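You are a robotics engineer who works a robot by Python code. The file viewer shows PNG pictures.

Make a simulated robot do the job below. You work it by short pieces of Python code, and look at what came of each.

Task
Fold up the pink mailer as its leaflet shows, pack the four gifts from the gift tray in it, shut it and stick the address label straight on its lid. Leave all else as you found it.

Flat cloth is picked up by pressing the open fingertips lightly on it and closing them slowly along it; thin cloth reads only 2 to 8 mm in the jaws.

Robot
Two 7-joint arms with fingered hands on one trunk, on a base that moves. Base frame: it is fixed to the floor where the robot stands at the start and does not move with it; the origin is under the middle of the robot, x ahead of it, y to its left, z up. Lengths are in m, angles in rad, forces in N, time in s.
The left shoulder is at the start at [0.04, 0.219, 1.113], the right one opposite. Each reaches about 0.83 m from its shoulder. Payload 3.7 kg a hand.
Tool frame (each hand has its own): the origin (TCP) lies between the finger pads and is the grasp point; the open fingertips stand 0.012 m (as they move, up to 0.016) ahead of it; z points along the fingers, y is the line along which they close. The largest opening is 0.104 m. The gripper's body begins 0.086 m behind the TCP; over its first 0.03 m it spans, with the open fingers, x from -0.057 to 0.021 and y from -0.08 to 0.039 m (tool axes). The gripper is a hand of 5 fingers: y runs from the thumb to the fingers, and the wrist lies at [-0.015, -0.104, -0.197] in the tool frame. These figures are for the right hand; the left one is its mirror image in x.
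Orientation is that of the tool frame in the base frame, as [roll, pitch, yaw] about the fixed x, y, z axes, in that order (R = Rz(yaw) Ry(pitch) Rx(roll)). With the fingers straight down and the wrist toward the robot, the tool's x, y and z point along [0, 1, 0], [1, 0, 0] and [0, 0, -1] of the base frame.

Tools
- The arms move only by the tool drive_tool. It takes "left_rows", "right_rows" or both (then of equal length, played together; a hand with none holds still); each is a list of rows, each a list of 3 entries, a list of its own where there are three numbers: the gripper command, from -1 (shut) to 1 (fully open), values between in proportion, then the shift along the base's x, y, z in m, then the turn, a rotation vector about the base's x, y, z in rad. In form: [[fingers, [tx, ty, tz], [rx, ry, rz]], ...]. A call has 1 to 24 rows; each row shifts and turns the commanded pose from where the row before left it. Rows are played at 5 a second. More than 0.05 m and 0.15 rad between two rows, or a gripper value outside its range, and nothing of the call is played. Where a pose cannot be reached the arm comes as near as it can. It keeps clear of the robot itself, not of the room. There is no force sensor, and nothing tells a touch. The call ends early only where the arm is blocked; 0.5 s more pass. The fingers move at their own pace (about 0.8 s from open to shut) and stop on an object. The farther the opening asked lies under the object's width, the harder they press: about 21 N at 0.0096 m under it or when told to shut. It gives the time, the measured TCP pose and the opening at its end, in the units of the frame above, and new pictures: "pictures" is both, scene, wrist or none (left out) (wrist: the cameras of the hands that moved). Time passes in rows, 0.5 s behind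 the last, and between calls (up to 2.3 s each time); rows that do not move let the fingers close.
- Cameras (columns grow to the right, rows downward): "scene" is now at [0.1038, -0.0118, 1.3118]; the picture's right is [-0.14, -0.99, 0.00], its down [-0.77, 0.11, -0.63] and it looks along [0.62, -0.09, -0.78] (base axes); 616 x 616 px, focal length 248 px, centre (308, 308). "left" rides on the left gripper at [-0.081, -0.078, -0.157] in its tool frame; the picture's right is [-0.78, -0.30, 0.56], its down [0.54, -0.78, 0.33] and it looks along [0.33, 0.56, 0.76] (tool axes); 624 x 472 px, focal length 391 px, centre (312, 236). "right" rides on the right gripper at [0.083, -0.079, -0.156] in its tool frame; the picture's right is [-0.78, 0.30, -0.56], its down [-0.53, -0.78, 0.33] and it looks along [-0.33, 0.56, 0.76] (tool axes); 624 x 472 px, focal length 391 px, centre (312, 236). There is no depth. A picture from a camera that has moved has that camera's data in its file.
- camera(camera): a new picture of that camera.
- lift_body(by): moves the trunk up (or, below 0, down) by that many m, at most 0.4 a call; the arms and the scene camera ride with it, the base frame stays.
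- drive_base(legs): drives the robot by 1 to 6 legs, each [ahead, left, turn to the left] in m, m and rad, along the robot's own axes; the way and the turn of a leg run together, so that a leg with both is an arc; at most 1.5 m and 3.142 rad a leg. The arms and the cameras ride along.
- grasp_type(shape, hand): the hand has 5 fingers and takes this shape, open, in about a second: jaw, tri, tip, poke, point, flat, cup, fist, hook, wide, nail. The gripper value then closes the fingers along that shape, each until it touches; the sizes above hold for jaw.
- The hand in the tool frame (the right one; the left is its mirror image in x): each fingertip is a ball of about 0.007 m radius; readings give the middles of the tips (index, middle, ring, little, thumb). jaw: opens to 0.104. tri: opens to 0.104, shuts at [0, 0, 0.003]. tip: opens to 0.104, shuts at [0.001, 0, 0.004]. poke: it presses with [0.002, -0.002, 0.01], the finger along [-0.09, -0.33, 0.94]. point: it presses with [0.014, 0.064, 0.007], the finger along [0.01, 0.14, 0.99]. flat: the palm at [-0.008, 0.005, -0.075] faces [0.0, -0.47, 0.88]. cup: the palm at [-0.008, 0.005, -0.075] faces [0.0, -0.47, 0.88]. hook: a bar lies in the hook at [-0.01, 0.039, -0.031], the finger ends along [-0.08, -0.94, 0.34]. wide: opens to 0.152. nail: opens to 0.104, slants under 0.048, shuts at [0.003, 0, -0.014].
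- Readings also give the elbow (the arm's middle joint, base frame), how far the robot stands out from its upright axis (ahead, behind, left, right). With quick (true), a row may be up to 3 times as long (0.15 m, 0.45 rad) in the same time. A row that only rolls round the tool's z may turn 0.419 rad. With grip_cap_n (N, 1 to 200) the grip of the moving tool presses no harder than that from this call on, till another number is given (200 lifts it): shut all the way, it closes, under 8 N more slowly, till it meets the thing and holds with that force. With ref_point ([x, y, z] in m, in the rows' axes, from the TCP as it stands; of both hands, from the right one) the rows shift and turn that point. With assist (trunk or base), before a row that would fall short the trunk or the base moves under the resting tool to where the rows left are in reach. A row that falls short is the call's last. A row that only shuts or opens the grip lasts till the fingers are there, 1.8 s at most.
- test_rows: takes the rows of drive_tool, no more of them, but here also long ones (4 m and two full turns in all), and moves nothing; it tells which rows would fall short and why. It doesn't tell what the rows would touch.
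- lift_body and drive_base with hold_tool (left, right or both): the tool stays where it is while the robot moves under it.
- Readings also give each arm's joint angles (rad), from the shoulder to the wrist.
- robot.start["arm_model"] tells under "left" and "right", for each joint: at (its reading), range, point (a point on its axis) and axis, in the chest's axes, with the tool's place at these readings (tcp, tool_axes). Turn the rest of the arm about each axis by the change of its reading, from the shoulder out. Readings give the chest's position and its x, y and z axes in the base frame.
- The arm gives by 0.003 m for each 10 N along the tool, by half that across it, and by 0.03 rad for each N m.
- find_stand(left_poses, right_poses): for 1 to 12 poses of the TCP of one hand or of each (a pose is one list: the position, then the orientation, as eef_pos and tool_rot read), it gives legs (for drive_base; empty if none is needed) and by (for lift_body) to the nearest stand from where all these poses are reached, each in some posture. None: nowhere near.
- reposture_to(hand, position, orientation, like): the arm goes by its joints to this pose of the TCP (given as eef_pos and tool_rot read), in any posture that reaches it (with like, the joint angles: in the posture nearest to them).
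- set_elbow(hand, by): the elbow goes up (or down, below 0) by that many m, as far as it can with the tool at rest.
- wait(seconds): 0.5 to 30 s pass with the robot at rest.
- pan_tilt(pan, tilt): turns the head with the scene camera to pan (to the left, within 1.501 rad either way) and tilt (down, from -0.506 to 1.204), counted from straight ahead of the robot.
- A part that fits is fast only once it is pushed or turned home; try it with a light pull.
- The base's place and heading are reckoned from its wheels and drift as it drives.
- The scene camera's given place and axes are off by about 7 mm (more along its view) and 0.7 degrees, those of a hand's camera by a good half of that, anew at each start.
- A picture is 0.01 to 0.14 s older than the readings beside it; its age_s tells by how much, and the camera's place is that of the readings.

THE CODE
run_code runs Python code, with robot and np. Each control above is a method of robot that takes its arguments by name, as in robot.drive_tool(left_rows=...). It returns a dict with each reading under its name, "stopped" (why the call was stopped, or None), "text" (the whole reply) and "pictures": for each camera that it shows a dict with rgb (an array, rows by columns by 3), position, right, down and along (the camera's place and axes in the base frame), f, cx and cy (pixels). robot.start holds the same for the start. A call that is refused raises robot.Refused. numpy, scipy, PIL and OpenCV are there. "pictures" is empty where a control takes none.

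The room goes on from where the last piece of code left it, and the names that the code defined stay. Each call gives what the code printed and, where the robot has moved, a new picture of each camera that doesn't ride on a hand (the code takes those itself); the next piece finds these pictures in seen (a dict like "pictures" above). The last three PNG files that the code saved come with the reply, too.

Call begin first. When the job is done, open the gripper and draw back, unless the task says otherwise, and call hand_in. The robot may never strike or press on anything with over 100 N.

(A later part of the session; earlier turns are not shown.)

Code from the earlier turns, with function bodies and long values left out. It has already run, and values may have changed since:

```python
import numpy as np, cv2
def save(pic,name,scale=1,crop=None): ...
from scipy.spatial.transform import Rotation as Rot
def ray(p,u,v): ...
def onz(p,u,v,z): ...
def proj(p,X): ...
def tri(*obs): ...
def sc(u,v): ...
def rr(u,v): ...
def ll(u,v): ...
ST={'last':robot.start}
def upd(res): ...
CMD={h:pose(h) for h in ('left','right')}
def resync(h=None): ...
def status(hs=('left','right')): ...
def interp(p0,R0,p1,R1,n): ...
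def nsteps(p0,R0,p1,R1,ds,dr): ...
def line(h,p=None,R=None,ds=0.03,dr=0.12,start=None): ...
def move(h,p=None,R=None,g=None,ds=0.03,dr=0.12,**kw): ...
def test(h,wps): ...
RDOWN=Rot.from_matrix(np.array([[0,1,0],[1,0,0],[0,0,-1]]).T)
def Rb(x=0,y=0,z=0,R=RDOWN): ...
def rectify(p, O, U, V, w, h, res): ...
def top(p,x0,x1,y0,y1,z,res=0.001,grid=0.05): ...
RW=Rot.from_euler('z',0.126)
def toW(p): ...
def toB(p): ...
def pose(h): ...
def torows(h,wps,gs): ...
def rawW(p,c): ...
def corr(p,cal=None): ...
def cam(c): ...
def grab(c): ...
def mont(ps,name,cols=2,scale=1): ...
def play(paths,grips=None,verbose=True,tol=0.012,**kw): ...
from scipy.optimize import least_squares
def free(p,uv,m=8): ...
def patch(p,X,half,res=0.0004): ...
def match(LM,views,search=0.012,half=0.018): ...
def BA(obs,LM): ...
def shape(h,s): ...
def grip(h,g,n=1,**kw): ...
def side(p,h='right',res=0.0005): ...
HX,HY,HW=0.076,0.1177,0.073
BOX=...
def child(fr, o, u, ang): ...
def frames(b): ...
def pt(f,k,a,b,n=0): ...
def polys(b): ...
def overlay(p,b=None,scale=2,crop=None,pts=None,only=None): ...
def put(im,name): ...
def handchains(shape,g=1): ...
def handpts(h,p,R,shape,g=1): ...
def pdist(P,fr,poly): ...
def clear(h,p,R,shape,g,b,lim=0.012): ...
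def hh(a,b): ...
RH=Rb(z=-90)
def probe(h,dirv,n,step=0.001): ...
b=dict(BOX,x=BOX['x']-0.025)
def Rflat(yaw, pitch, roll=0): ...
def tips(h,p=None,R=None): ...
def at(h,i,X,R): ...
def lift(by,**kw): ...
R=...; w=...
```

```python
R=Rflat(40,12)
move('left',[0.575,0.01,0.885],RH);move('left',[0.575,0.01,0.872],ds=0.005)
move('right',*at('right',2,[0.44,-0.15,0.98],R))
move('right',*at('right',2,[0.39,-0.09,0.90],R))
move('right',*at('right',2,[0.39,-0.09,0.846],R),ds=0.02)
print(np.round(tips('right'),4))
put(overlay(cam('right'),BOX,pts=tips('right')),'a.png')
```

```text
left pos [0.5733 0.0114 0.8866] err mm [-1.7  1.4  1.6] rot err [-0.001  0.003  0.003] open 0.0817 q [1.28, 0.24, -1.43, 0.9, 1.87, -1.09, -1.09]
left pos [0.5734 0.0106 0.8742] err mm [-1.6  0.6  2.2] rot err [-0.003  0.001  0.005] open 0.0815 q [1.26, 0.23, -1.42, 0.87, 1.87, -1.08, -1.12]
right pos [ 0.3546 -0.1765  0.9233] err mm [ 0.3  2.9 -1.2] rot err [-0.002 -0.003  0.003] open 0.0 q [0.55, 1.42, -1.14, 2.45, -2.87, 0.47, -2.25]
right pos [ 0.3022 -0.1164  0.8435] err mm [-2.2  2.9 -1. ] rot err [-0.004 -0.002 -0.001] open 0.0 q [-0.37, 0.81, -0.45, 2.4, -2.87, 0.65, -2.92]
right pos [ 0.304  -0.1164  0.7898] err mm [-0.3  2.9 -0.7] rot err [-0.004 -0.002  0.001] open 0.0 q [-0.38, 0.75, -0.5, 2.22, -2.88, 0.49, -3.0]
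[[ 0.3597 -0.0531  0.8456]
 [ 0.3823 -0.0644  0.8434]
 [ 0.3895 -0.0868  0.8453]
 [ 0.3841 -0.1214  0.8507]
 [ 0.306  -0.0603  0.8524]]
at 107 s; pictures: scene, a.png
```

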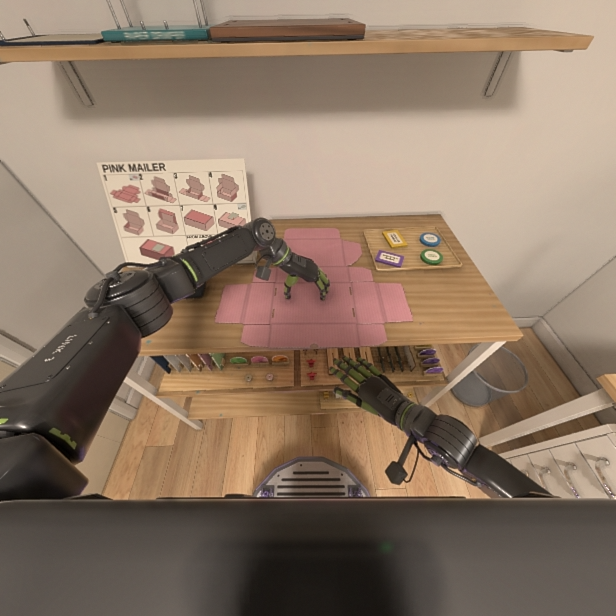

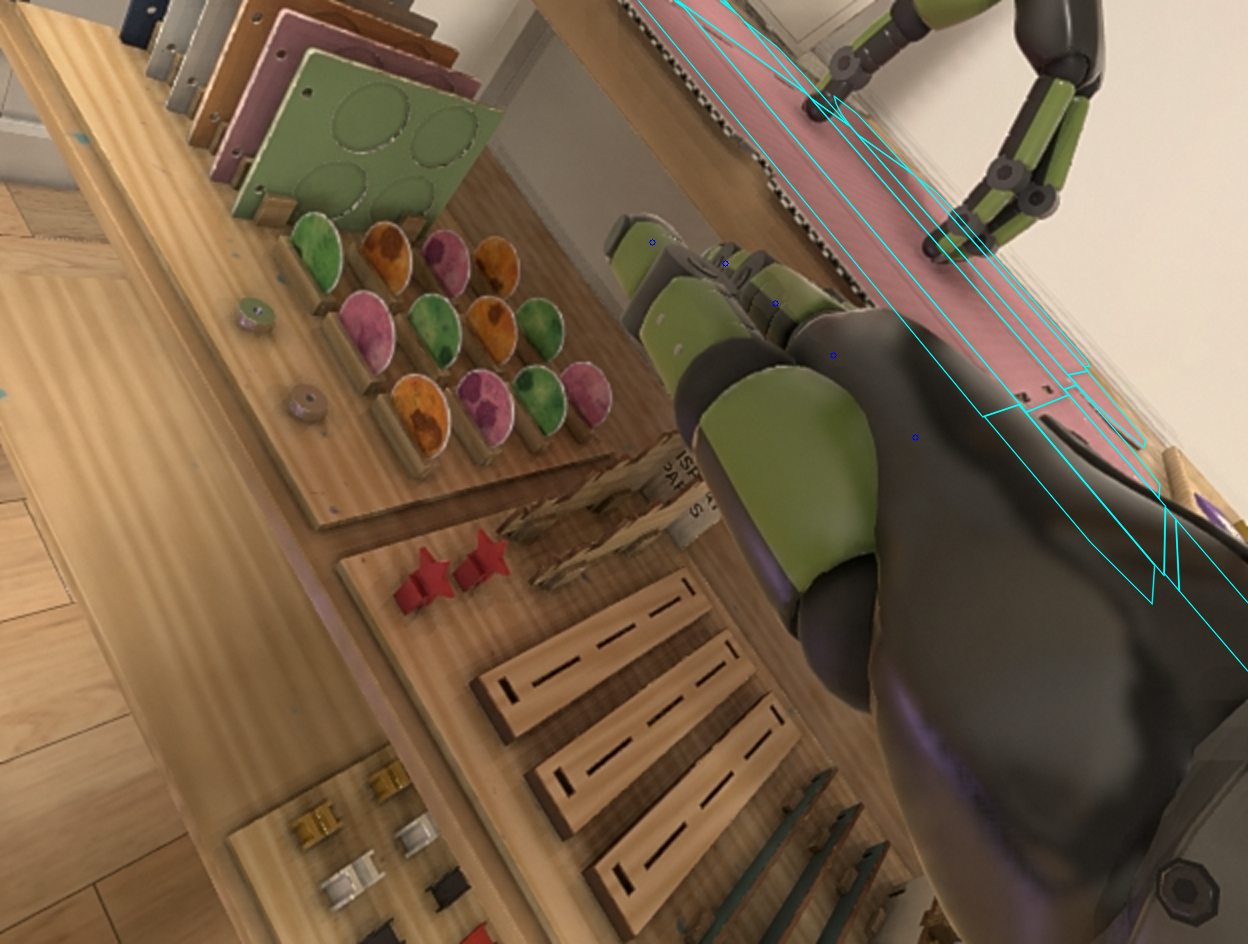

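```python
def chain(h,wps,ds=0.012,dr=0.1):
    out=[];s=CMD[h]
    for p,R in wps:
        out+=line(h,p,R,ds,dr,start=s);s=(np.array(p,float),R)
    return out
def arcF(th,rho=0.056,y=-0.07):
    t=np.radians(th);return [BOX['x']-HX-rho*np.cos(t)-0.009*np.sin(t),y,0.863+rho*np.sin(t)-0.009*np.cos(t)]
play({'right':chain('right',[at('right',2,[0.4165,-0.093,0.846],R),at('right',2,[0.4165,-0.093,0.875],R)],0.006)})
p1=cam('right')
play({'right':chain('right',[at('right',2,arcF(t,y=-0.085),R) for t in range(30,91,10)])})
status(('left',))
b=dict(BOX,F=90)
mont([overlay(p1,None,1),overlay(cam('right'),b,1),overlay(cam('left'),b,1),overlay(cam('scene'),b,2,(160,170,470,400))],'a.png')
```

```text
right pos [ 0.3298 -0.1179  0.8187] err mm [-1.   4.5 -0.8] rot err [-0.004 -0.001  0.002] open 0.0 q [-0.26, 0.79, -0.5, 2.26, -2.8, 0.59, -2.97]
right pos [ 0.3918 -0.1115  0.8628] err mm [-0.1  2.4 -0.6] rot err [-0.003  0.002 -0.001] open 0.0 q [0.07, 0.82, -0.61, 2.24, -2.66, 0.74, -2.88]
left pos [0.5756 0.0098 0.8776] err mm [ 0.6 -0.2  5.6] rot err [-0.008 -0.003  0.007] open 0.0803 q [1.26, 0.23, -1.42, 0.86, 1.87, -1.08, -1.12]
at 112 s; pictures: scene, a.png
```

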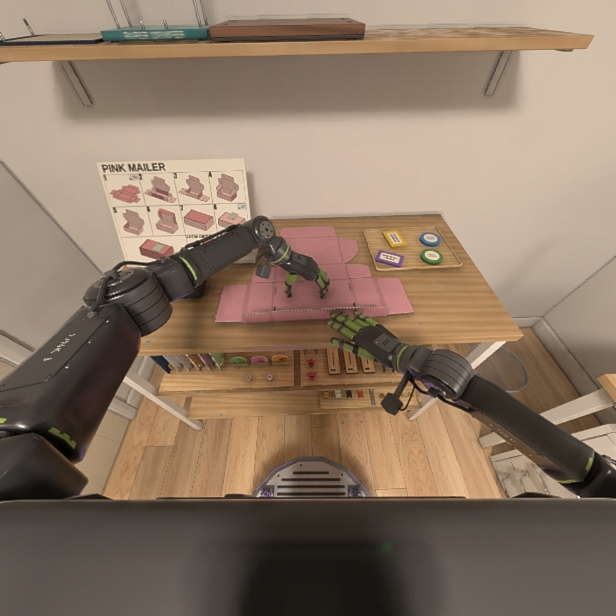

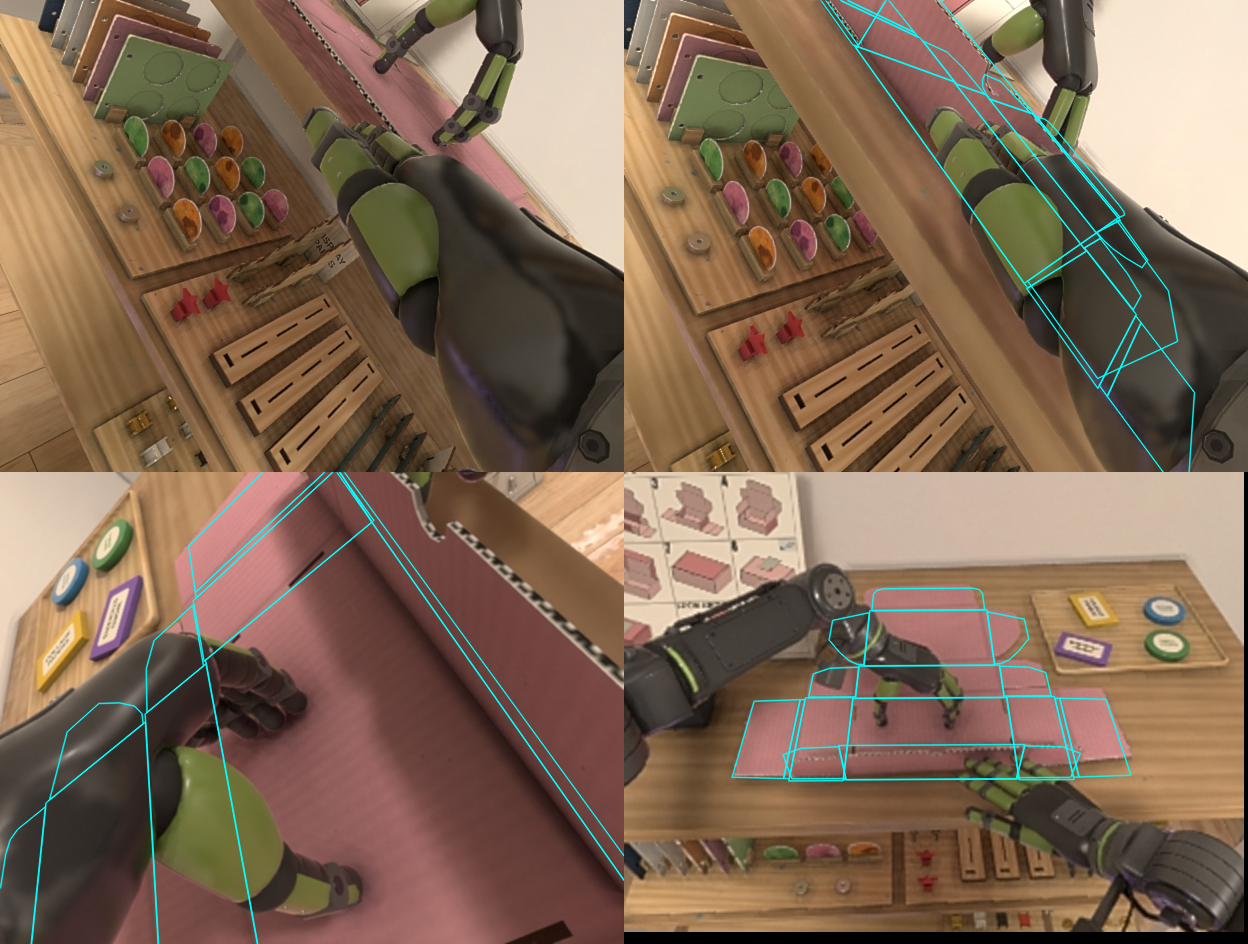

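```python
s1=cam('scene');l1=cam('left')
play({'right':chain('right',[at('right',2,[0.43,-0.085,0.92],R),at('right',2,[0.39,-0.085,0.90],R)],0.01)})
status(('left',))
s2=cam('scene');l2=cam('left');r2=cam('right')
mont([overlay(s1,None,4,(200,215,430,360)),overlay(s2,None,4,(200,215,430,360))],'a.png',1)
mont([overlay(l2,None,1),overlay(r2,None,1)],'b.png')
```

```text
right pos [ 0.306  -0.1098  0.8499] err mm [-1.   4.2 -0.5] rot err [-0.001 -0.001 -0.001] open 0.0 q [-0.34, 0.78, -0.46, 2.41, -2.86, 0.7, -2.93]
left pos [0.5739 0.0117 0.8738] err mm [-1.1  1.7  1.8] rot err [-0.005 -0.002  0.006] open 0.0819 q [1.26, 0.23, -1.42, 0.87, 1.87, -1.08, -1.12]
at 114 s; pictures: scene, a.png, b.png
```

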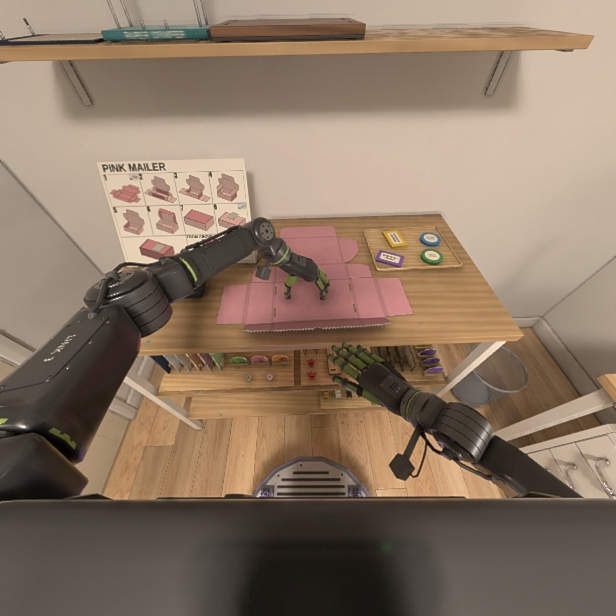

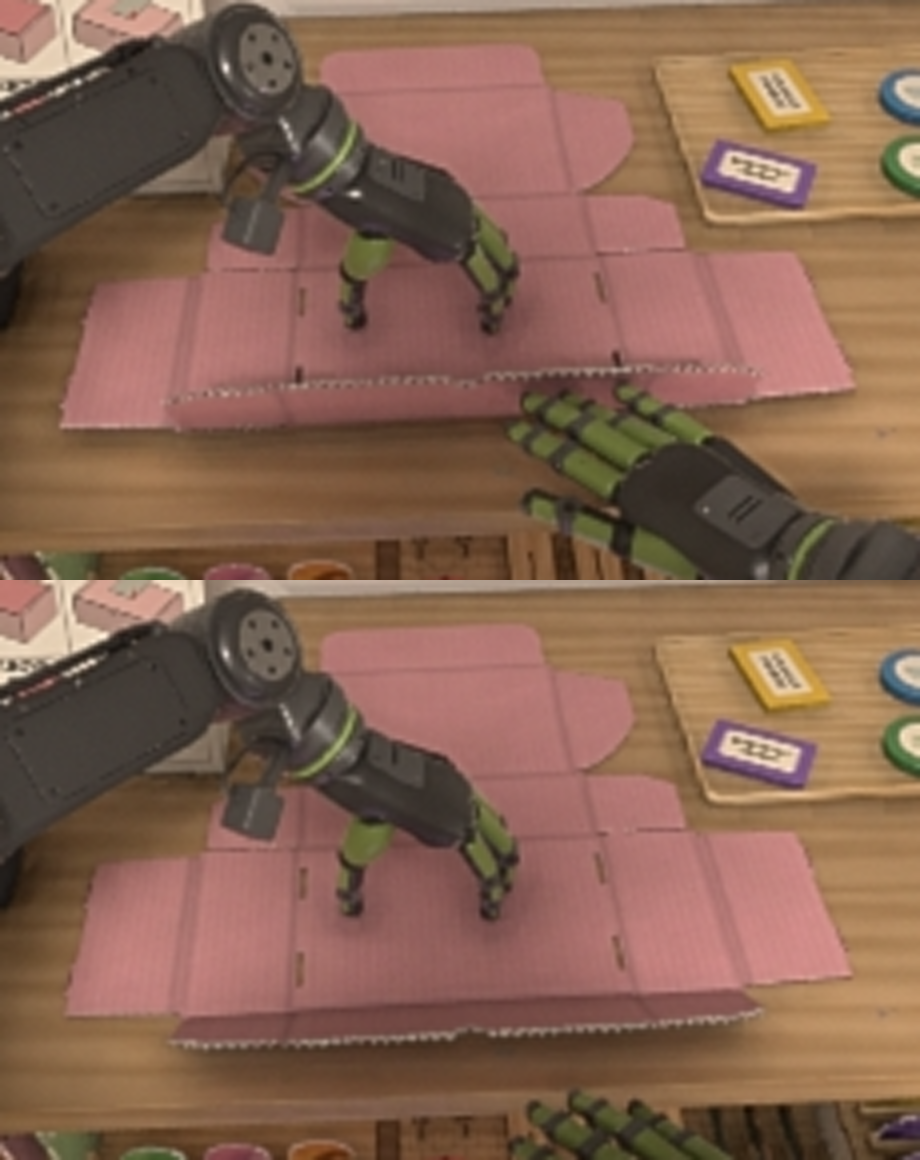

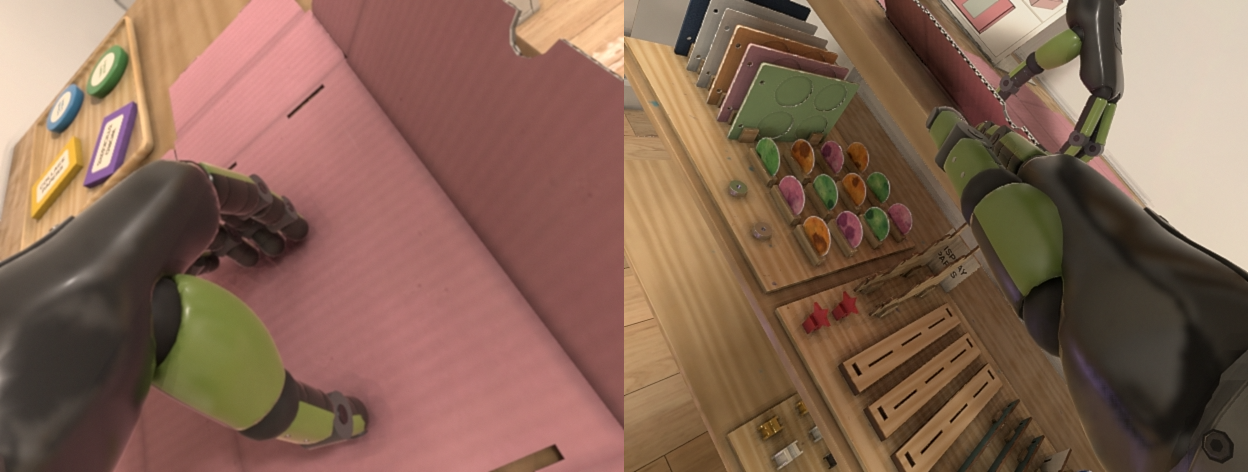

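```python
def Z(p,scale=1,off=(0,0),sub=(0,0)):
    return lambda k,a,b_,u,v:(p,k,a,b_,off[0]+(u-sub[0]+.5)/scale-.5,off[1]+(v-sub[1]+.5)/scale-.5)
def fit(b,free_,obs,show=True):
    sc_=np.array([0.001 if k in 'xyz' else 1 for k in free_])
    def f(x):
        bb=dict(b);bb.update(zip(free_,x*sc_));fr=frames(bb)
        return np.concatenate([proj(p,pt(fr,k,a,c))[0]-[u,v] for p,k,a,c,u,v in obs]+[(x-x0)*0.01])
    x0=np.array([b[k] for k in free_])/sc_
    s=least_squares(f,x0,loss='soft_l1');bb=dict(b);bb.update(zip(free_,map(float,s.x*sc_)))
    if show: print({k:round(bb[k],4 if k in 'xyz' else 1) for k in free_},'res',np.round(np.hypot(*f(s.x)[:2*len(obs)].reshape(-1,2).T),1))
    return bb
z=Z(s2,4,(200,215),(0,580))
BOX=fit(dict(BOX,F=50),['x','y','yaw','F'],[z('IL',.07,.071,67,1015),z('IL',.07,-.071,97,867),z('IR',.07,.071,795,833),z('IR',.07,-.071,852,974),z('F',HW,-.114,280,1044),z('F',HW,.114,650,1027)])
z=Z(s1,4,(200,215))
b1=fit(dict(BOX,F=90),['x','y','yaw','F','pitch'],[z('IL',.07,.071,62,428),z('IL',.07,-.071,95,285),z('IR',.07,.071,796,252),z('IR',.07,-.071,856,386),z('F',HW,-.114,280,388),z('F',HW,.114,650,368)])
mont([overlay(l2,BOX,1),overlay(r2,BOX,1),overlay(s2,BOX,2.7,(200,215,430,360))],'a.png')
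```

```text
{'x': 0.5708, 'y': -0.013, 'yaw': 3.0, 'F': 38.0} res [1.  1.3 0.5 0.8 0.3 1.9]
{'x': 0.5741, 'y': -0.0138, 'yaw': 3.3, 'F': 67.2, 'pitch': 3.8} res [0.2 0.9 1.4 0.9 0.3 1.3]
at 114 s; pictures: a.png
```

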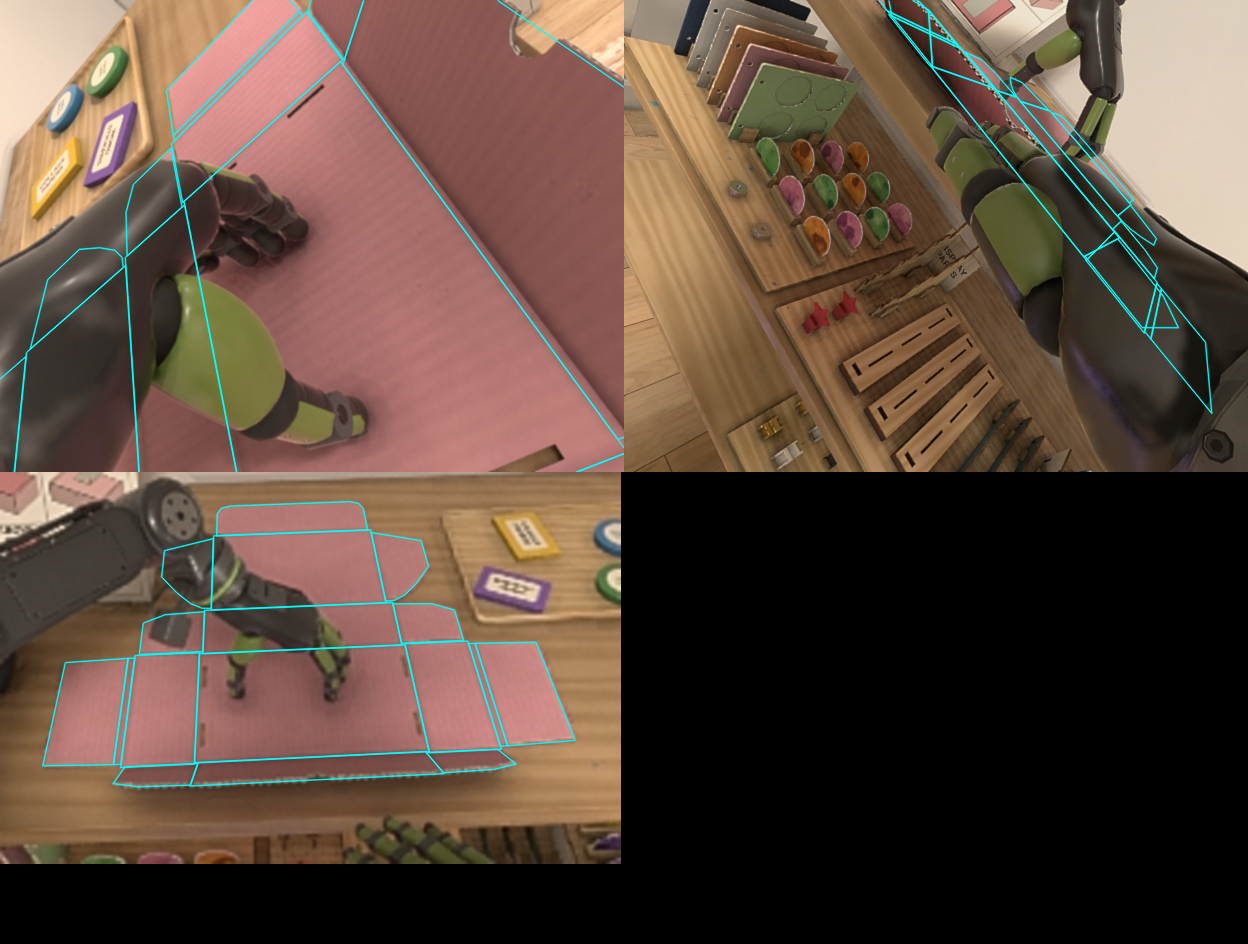

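```python
move('right',[0.33,-0.16,0.88],Rflat(35,12))
move('right',[0.46,-0.30,1.00],Rflat(20,5))
def repo(h,p,R,like):
    res=upd(robot.reposture_to(hand=h,position=toB(p).tolist(),orientation=(RW*R).as_euler('xyz').tolist(),like=list(map(float,like))));CMD[h]=(np.array(p,float),R);status((h,));return res
q=np.array(ST['last']['right_joint angles']);q2=q.copy();q2[4]+=np.pi;q2[5]*=-1;q2[6]+=np.pi;print(q2)
try:
    res=repo('right',*CMD['right'],q2)
except robot.Refused as e: print('refused',e)
```

```text
right pos [ 0.3281 -0.155   0.8798] err mm [-1.9  5.  -0.2] rot err [0.002 0.003 0.003] open 0.0 q [-0.36, 0.92, -0.3, 2.46, -2.75, 0.7, -2.82]
right pos [ 0.4607 -0.296   0.9999] err mm [ 0.7  4.  -0.1] rot err [ 0.003 -0.001  0.   ] open 0.0 q [-0.24, 1.25, 0.11, 2.24, -2.31, 0.59, -2.69]
[-0.236       1.248       0.106       2.236       0.83059265 -0.592
  0.45359265]
right pos [ 0.4601 -0.2999  0.9989] err mm [ 0.1  0.1 -1.1] rot err [-0.002 -0.001  0.001] open 0.0 q [-0.26, 1.24, 0.13, 2.23, 0.85, -0.59, 0.43]
at 122 s; pictures: scene
```

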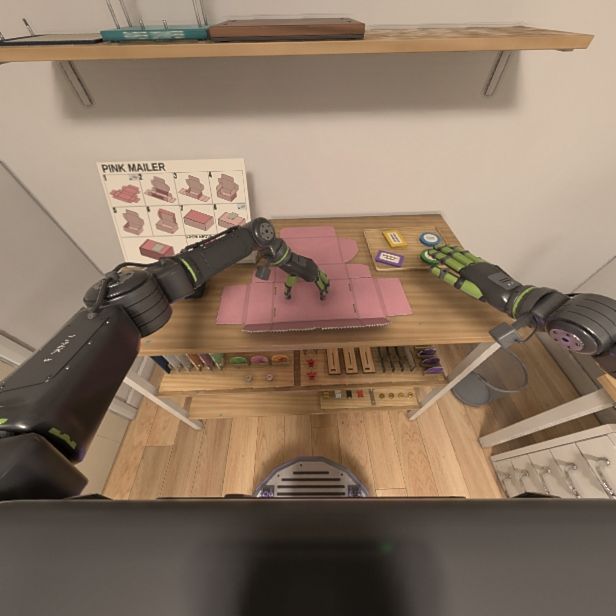

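```python
move('left',[0.575,0.01,0.93],ds=0.02);move('left',[0.52,0.16,1.03],Rb(z=-60))
def drive(legs,**kw):
    res=upd(robot.drive_base(legs=legs,**kw));resync();xy=res['robot x, y, heading'];print('base',np.round(toW([xy[0],xy[1],0]),4),round(xy[2]-0.126,4),res['stopped'],res['stands out']);return res
drive([[0.10,0,0]])
l1=cam('left');s1=cam('scene')
put(overlay(l1,BOX,2),'a.png');put(overlay(s1,BOX,4,(170,230,470,420)),'b.png')
```

```text
left pos [0.5744 0.0116 0.9304] err mm [-0.6  1.6  0.4] rot err [0.001 0.    0.004] open 0.0825 q [1.34, 0.27, -1.39, 0.96, 1.86, -1.15, -1.02]
left pos [0.5189 0.1622 1.0321] err mm [-1.1  2.2  2.1] rot err [-0.001 -0.    -0.002] open 0.0825 q [1.5, 0.89, -1.42, 1.69, 1.71, -1.04, -0.3]
base [0.1041 0.0011 0.    ] 0.007 None [0.586, 0.304, 0.523, 0.597]
at 126 s; pictures: scene, a.png, b.png
```

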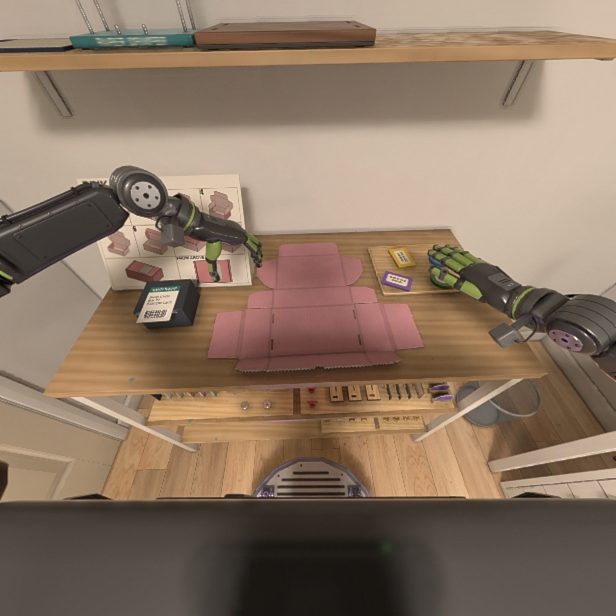

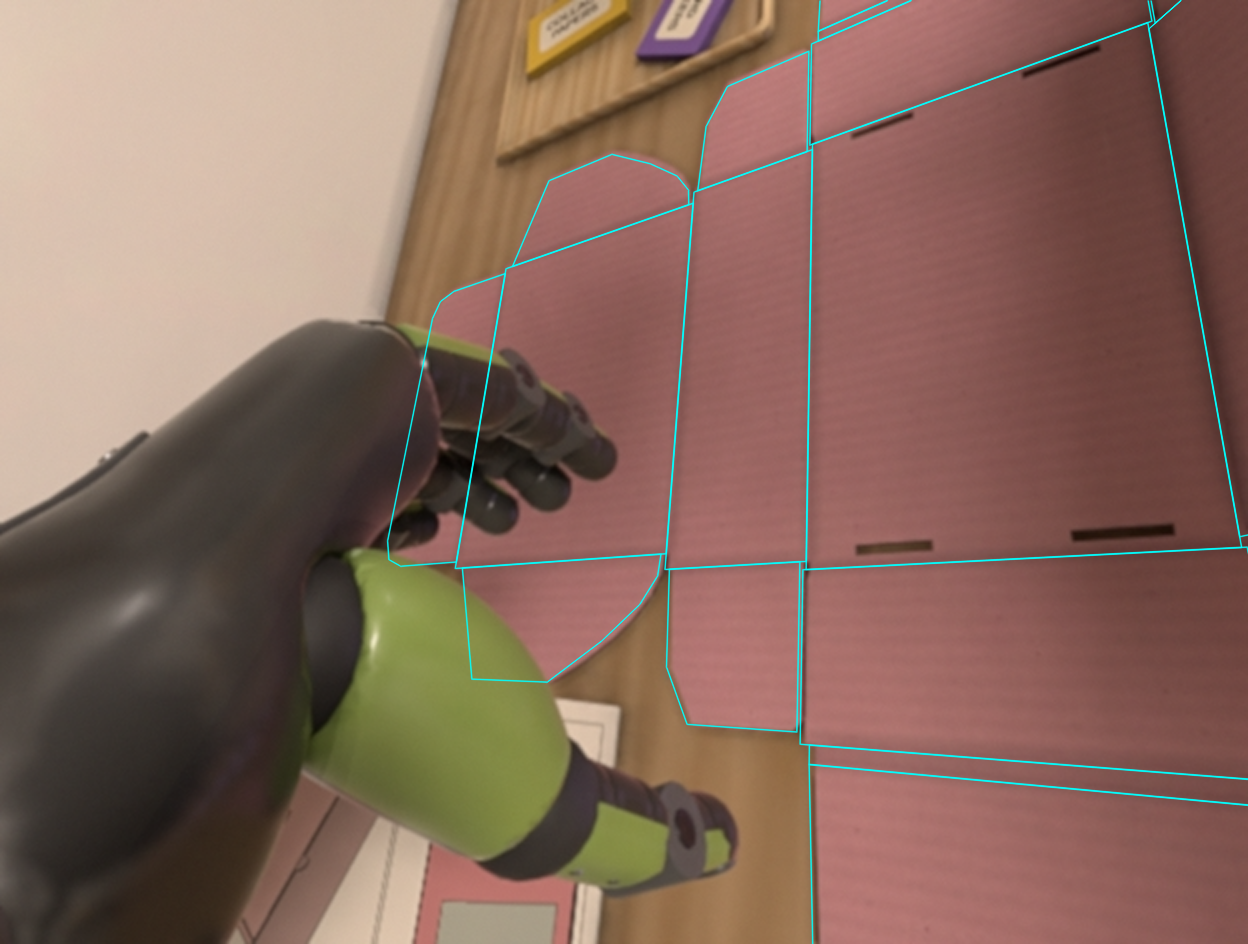

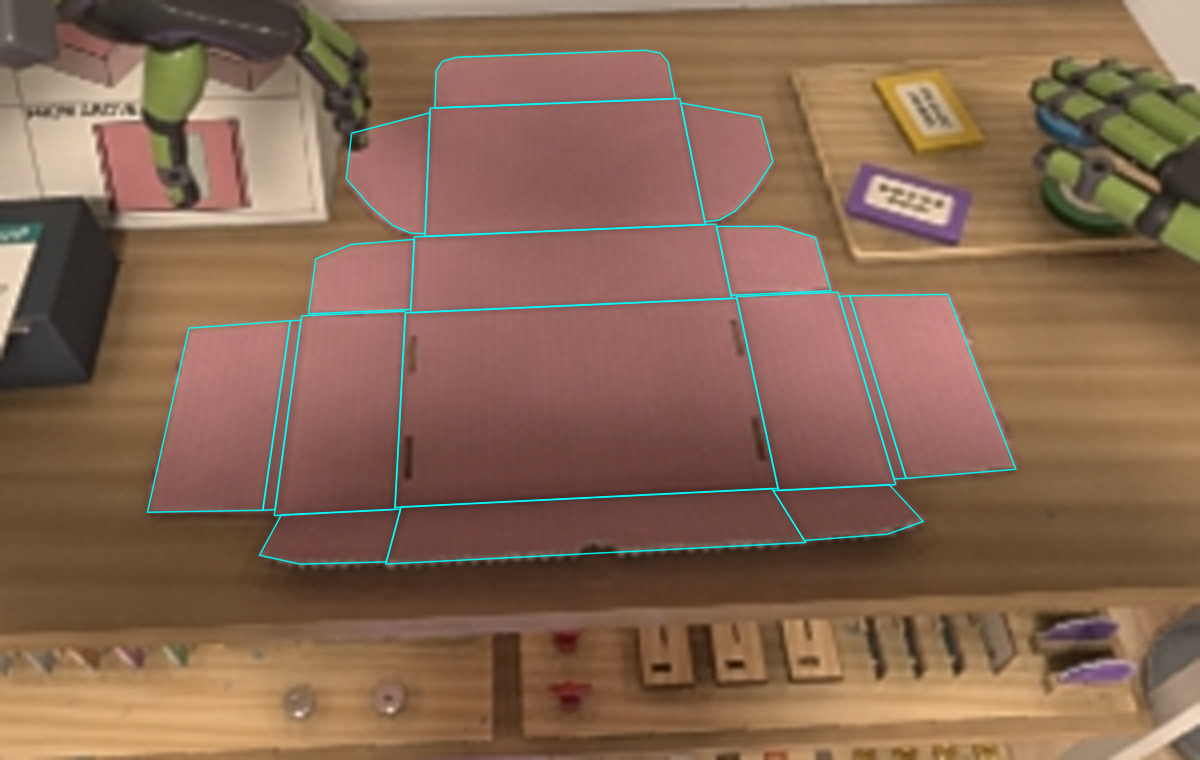

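```python
def bx(X,Y,Z,b=None):
    b=b or BOX;return Rot.from_euler('z',b['yaw'],degrees=True).apply([X,Y,Z])+[b['x'],b['y'],b['z']]
def Rbx(R,b=None): return Rot.from_euler('z',(b or BOX)['yaw'],degrees=True)*R
def tilt(phi,b):
    c=bx(HX-HX*np.cos(np.radians(phi)),0,HX*np.sin(np.radians(phi)),b);return dict(b,x=c[0],y=c[1],z=c[2],pitch=phi,B=b['B']+phi)
HOLD=(bx(HX+0.026,0.04,0.012),Rbx(Rb(z=-100)))
test('left',[(HOLD[0]+[0,0,0.05],HOLD[1]),HOLD])
R=Rbx(Rflat(52,12))
W=[at('right',2,pt(frames(tilt(ph,BOX)),'F',0.028,0.02,-0.010),R) for ph in range(0,56,5)]
pre=[at('right',2,bx(-0.16,-0.12,0.10),R),at('right',2,bx(-0.16,-0.03,0.012),R)]
test('right',pre+W)
for ph,w in list(zip(range(0,56,5),W))[::2]+[(55,W[-1])]:
    b=tilt(ph,BOX);print(ph,np.round(w[0],3),clear('right',*w,'flat',1,b),clear('left',*HOLD,'jaw',.6,b,0.05),hh(('right',*w,'flat'),('left',*HOLD,'jaw',.6)))
```

```text
every row is in reach
left fingertips at the last pose, as now bent (base frame): [[0.765, -0.257, 0.871], [0.782, -0.257, 0.871], [0.798, -0.257, 0.875], [0.814, -0.258, 0.89], [0.771, -0.159, 0.872]]
every row is in reach
right fingertips at the last pose, as now bent (base frame): [[0.622, -0.269, 1.017], [0.646, -0.27, 1.014], [0.663, -0.288, 1.016], [0.67, -0.322, 1.016], [0.575, -0.295, 1.024]]
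0 [ 0.393 -0.088  0.817] {'F': np.float64(6.5)} {'base': np.float64(6.8), 'B': np.float64(1.0), 'lid': np.float64(20.7), 'BL': np.float64(20.2), 'DL': np.float64(38.5), 'SL': np.float64(37.7)} 179.0
10 [ 0.398 -0.088  0.848] {'F': np.float64(6.4)} {'base': np.float64(6.9), 'B': np.float64(1.0), 'lid': np.float64(20.7), 'BL': np.float64(20.2), 'DL': np.float64(38.5), 'SL': np.float64(37.9)} 173.6
20 [ 0.407 -0.087  0.878] {'F': np.float64(5.7)} {'base': np.float64(7.0), 'B': np.float64(1.0), 'lid': np.float64(20.7), 'BL': np.float64(20.2), 'DL': np.float64(38.5), 'SL': np.float64(38.1)} 164.7
30 [ 0.422 -0.086  0.905] {'F': np.float64(4.9)} {'base': np.float64(7.1), 'B': np.float64(1.0), 'lid': np.float64(20.7), 'BL': np.float64(20.2), 'DL': np.float64(38.5), 'SL': np.float64(38.3)} 153.5
40 [ 0.441 -0.085  0.93 ] {'F': np.float64(4.0)} {'base': np.float64(7.1), 'B': np.float64(1.0), 'lid': np.float64(20.7), 'BL': np.float64(20.2), 'DL': np.float64(38.5), 'SL': np.float64(38.5)} 138.0
50 [ 0.465 -0.084  0.951] {'F': np.float64(2.9)} {'base': np.float64(7.2), 'F': np.float64(30.1), 'B': np.float64(1.0), 'lid': np.float64(20.7), 'FL': np.float64(23.0), 'BL': np.float64(20.2), 'DL': np.float64(38.5), 'SL': np.float64(38.8)} 120.3
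55 [ 0.478 -0.083  0.96 ] {'F': np.float64(2.4)} {'base': np.float64(7.2), 'F': np.float64(16.4), 'B': np.float64(1.0), 'lid': np.float64(20.7), 'FL': np.float64(7.0), 'BL': np.float64(20.2), 'DL': np.float64(38.5), 'SL': np.float64(32.5)} 111.6
at 126 s; pictures: scene
```

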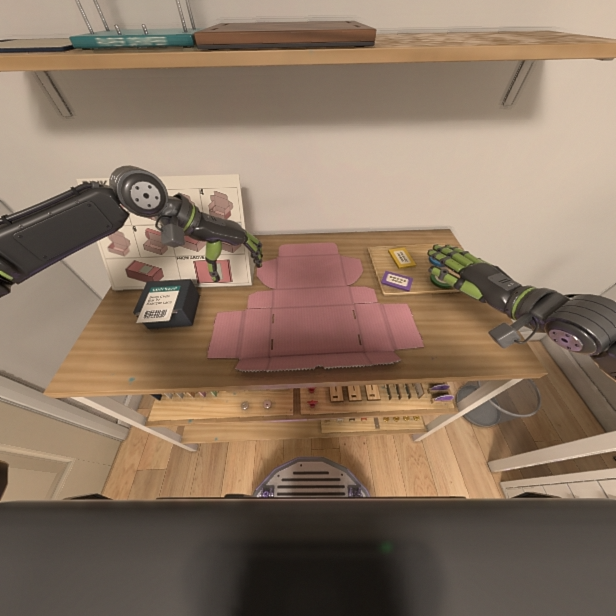

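```python
print(ST['last']['right_fingertips'])
move('left',HOLD[0]+[0,0,0.06],HOLD[1]);move('left',HOLD[0]+[0,0,0.005],ds=0.015);move('left',HOLD[0]+[0,0,-0.005],ds=0.003)
play({'right':chain('right',pre,0.025,0.12)})
print(np.round(tips('right'),4))
play({'right':chain('right',W[:5],0.012)});status(('left',))
b=tilt(20,BOX)
mont([overlay(cam('right'),b,1),overlay(cam('left'),b,1),overlay(cam('scene'),b,2,(160,200,470,430))],'a.png')
```

```text
[[0.0124, 0.0974, -0.0244], [-0.0108, 0.106, -0.0189], [-0.0327, 0.0972, -0.0243], [-0.0555, 0.0729, -0.0326], [0.0414, 0.0567, -0.0463]]
left pos [0.6709 0.0317 0.9365] err mm [ 0.4 -0.6  1.5] rot err [-0.001  0.005 -0.004] open 0.0825 q [1.34, 0.27, -1.36, 0.91, 1.9, -1.27, -1.18]
left pos [0.6705 0.0314 0.8789] err mm [-0.  -1.  -1.1] rot err [-0.002  0.003 -0.001] open 0.0825 q [1.26, 0.23, -1.39, 0.81, 1.9, -1.2, -1.28]
left pos [0.671  0.0323 0.8741] err mm [ 0.5 -0.   4.1] rot err [-0.01   0.002  0.   ] open 0.082 q [1.25, 0.22, -1.38, 0.79, 1.9, -1.2, -1.31]
right pos [ 0.338  -0.102   0.8185] err mm [-0.1 -1.1 -0.7] rot err [ 0.004 -0.001  0.001] open 0.0 q [-0.63, 0.63, -0.23, 2.35, 0.87, -0.65, -0.65]
[[ 0.3754 -0.0267  0.8748]
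 [ 0.4001 -0.0318  0.8725]
 [ 0.4123 -0.0526  0.8746]
 [ 0.4164 -0.0867  0.874 ]
 [ 0.3255 -0.0477  0.8815]]
right pos [ 0.4071 -0.0884  0.8759] err mm [-0.2 -1.1 -1.8] rot err [ 0.002 -0.     0.002] open 0.0 q [-0.3, 0.56, -0.24, 2.4, 0.84, -0.97, -0.43]
left pos [0.6712 0.0311 0.8743] err mm [ 0.7 -1.3  4.3] rot err [-0.014  0.001  0.003] open 0.0825 q [1.25, 0.22, -1.38, 0.78, 1.9, -1.2, -1.31]
at 138 s; pictures: scene, a.png
```

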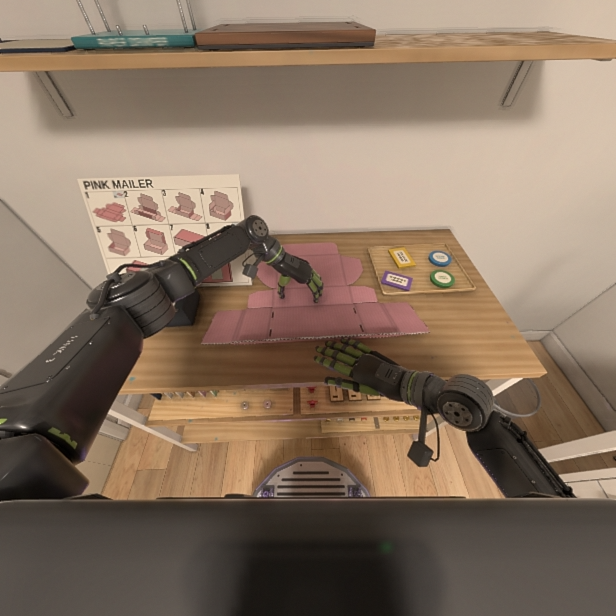

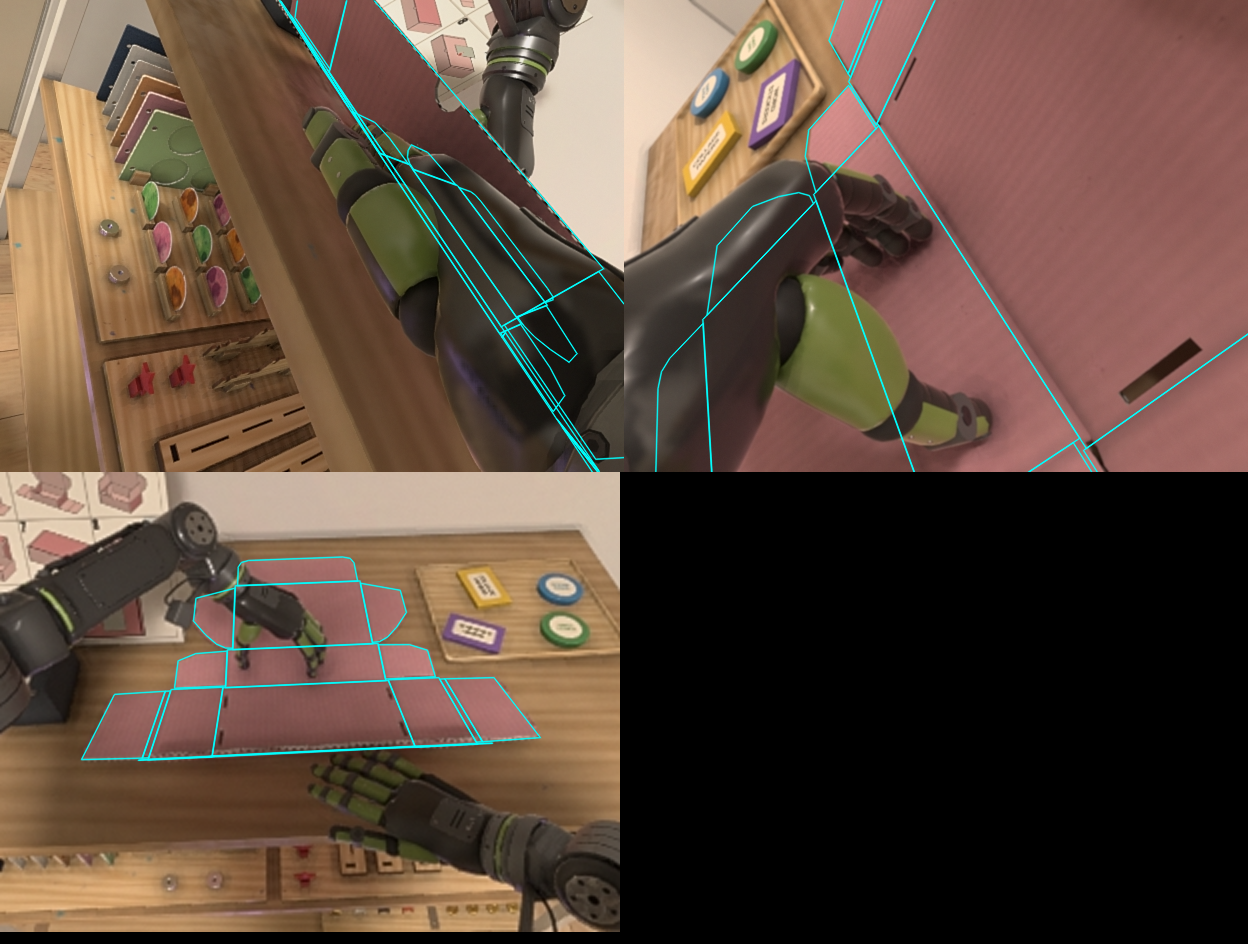

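```python
play({'right':chain('right',W[5:10],0.012)});status(('left',))
b=tilt(45,BOX)
mont([overlay(cam('right'),b,1),overlay(cam('left'),b,1),overlay(cam('scene'),b,2,(160,170,470,400))],'a.png')
print(toW(ST['last']['left_elbow']))
```

```text
right pos [ 0.4531 -0.0866  0.9387] err mm [ 0.5 -1.8 -2.6] rot err [ 0.004 -0.003  0.004] open 0.0 q [-0.0, 0.54, -0.23, 2.41, 0.91, -1.2, -0.26]
left pos [0.6723 0.0303 0.8744] err mm [ 1.8 -2.   4.4] rot err [-0.014  0.001  0.003] open 0.0819 q [1.25, 0.22, -1.38, 0.78, 1.9, -1.2, -1.31]
[0.43843793 0.27105164 1.1164    ]
at 141 s; pictures: scene, a.png
```

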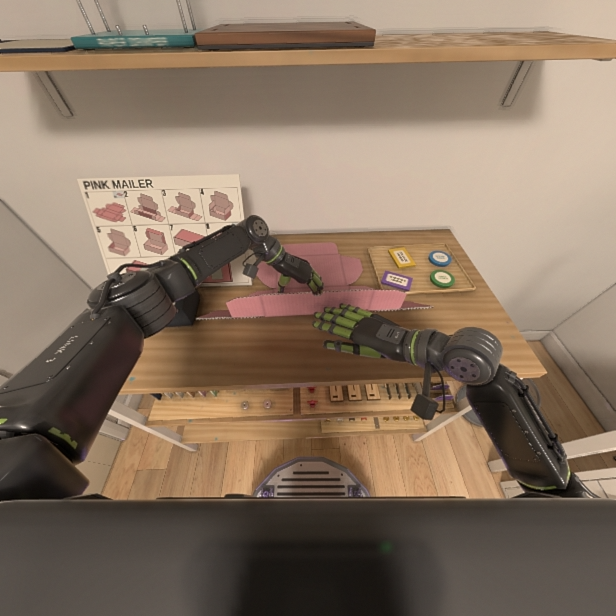

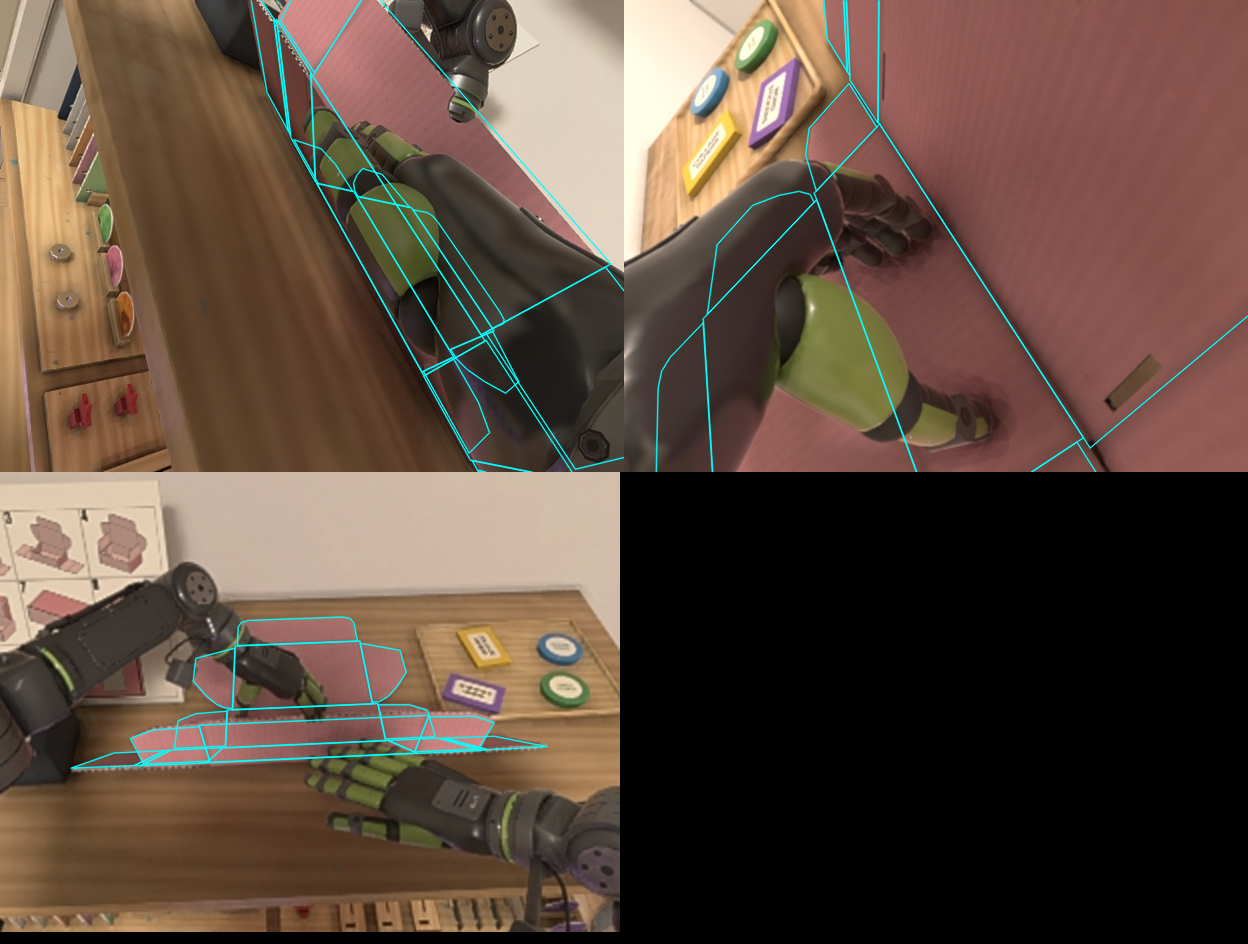

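```python
w53=at('right',2,pt(frames(tilt(53,BOX)),'F',0.028,0.02,-0.010),R)
play({'right':chain('right',[W[10],w53],0.008)});status(('left',))
sA=cam('scene')
play({'right':chain('right',W[10::-1][:-2],0.012)});status(('left',))
sB=cam('scene');rB=cam('right')
mont([overlay(sA,None,2,(160,170,470,400)),overlay(sB,None,2,(160,170,470,400)),overlay(rB,None,1)],'a.png')
```

```text
right pos [ 0.4712 -0.0856  0.9569] err mm [-1.3 -0.8 -0.6] rot err [ 0.003 -0.007  0.005] open 0.0 q [0.1, 0.53, -0.24, 2.37, 0.94, -1.25, -0.23]
left pos [0.6724 0.0307 0.8745] err mm [ 1.9 -1.6  4.5] rot err [-0.014 -0.001  0.001] open 0.0819 q [1.25, 0.22, -1.38, 0.78, 1.9, -1.2, -1.31]
right pos [ 0.3966 -0.0896  0.8479] err mm [-1.1 -1.9  0.2] rot err [ 0.006 -0.002  0.002] open 0.0 q [-0.36, 0.57, -0.26, 2.34, 0.84, -0.86, -0.5]
left pos [0.6721 0.0305 0.8744] err mm [ 1.6 -1.9  4.4] rot err [-0.016 -0.001  0.001] open 0.0833 q [1.25, 0.22, -1.38, 0.78, 1.9, -1.2, -1.32]
at 146 s; pictures: scene, a.png
```

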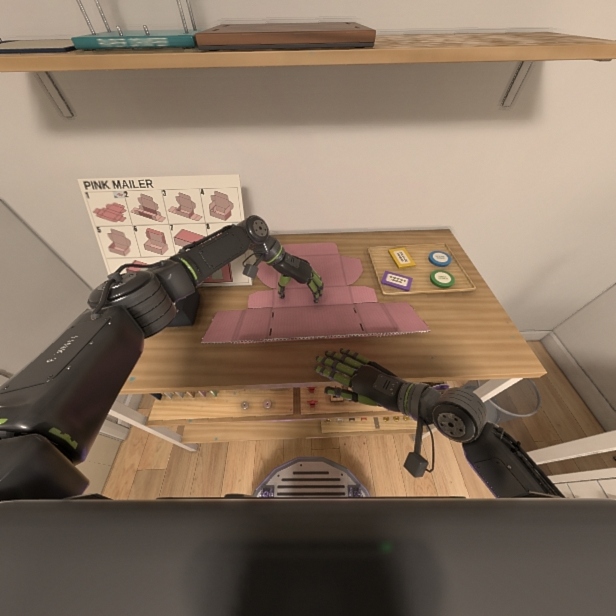

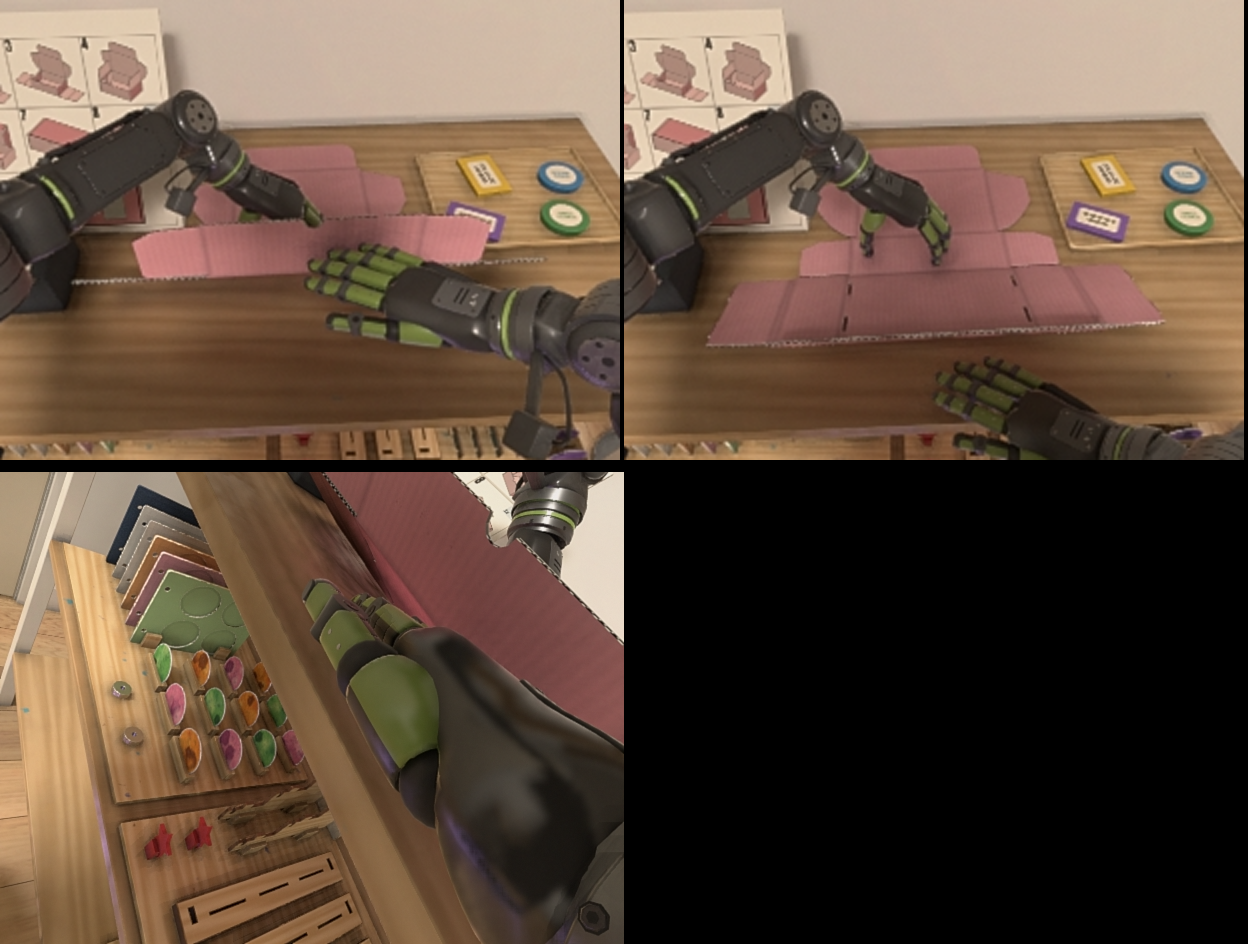

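```python
play({'right':chain('right',[at('right',2,bx(-0.17,-0.06,0.03),R),at('right',2,bx(-0.12,-0.25,0.16),Rbx(Rflat(45,20)))],0.025)})
move('left',HOLD[0]+[0,0,0.02],ds=0.006);move('left',HOLD[0]+[0,0,0.10],ds=0.02)
put(overlay(cam('scene'),None,4,(170,200,470,400)),'a.png')
```

```text
right pos [ 0.3782 -0.3165  0.9799] err mm [-1.4 -1.4 -0.2] rot err [ 0.003 -0.002  0.001] open 0.0 q [-0.82, 0.87, 0.91, 2.37, 1.72, -1.16, -0.66]
left pos [0.6706 0.0312 0.8954] err mm [ 0.1 -1.2  0.4] rot err [ 0.001  0.004 -0.001] open 0.0808 q [1.28, 0.24, -1.37, 0.84, 1.89, -1.22, -1.25]
left pos [0.6697 0.0326 0.9756] err mm [-0.8  0.2  0.6] rot err [0.001 0.002 0.001] open 0.0808 q [1.4, 0.29, -1.36, 0.94, 1.92, -1.3, -1.13]
at 153 s; pictures: scene, a.png
```

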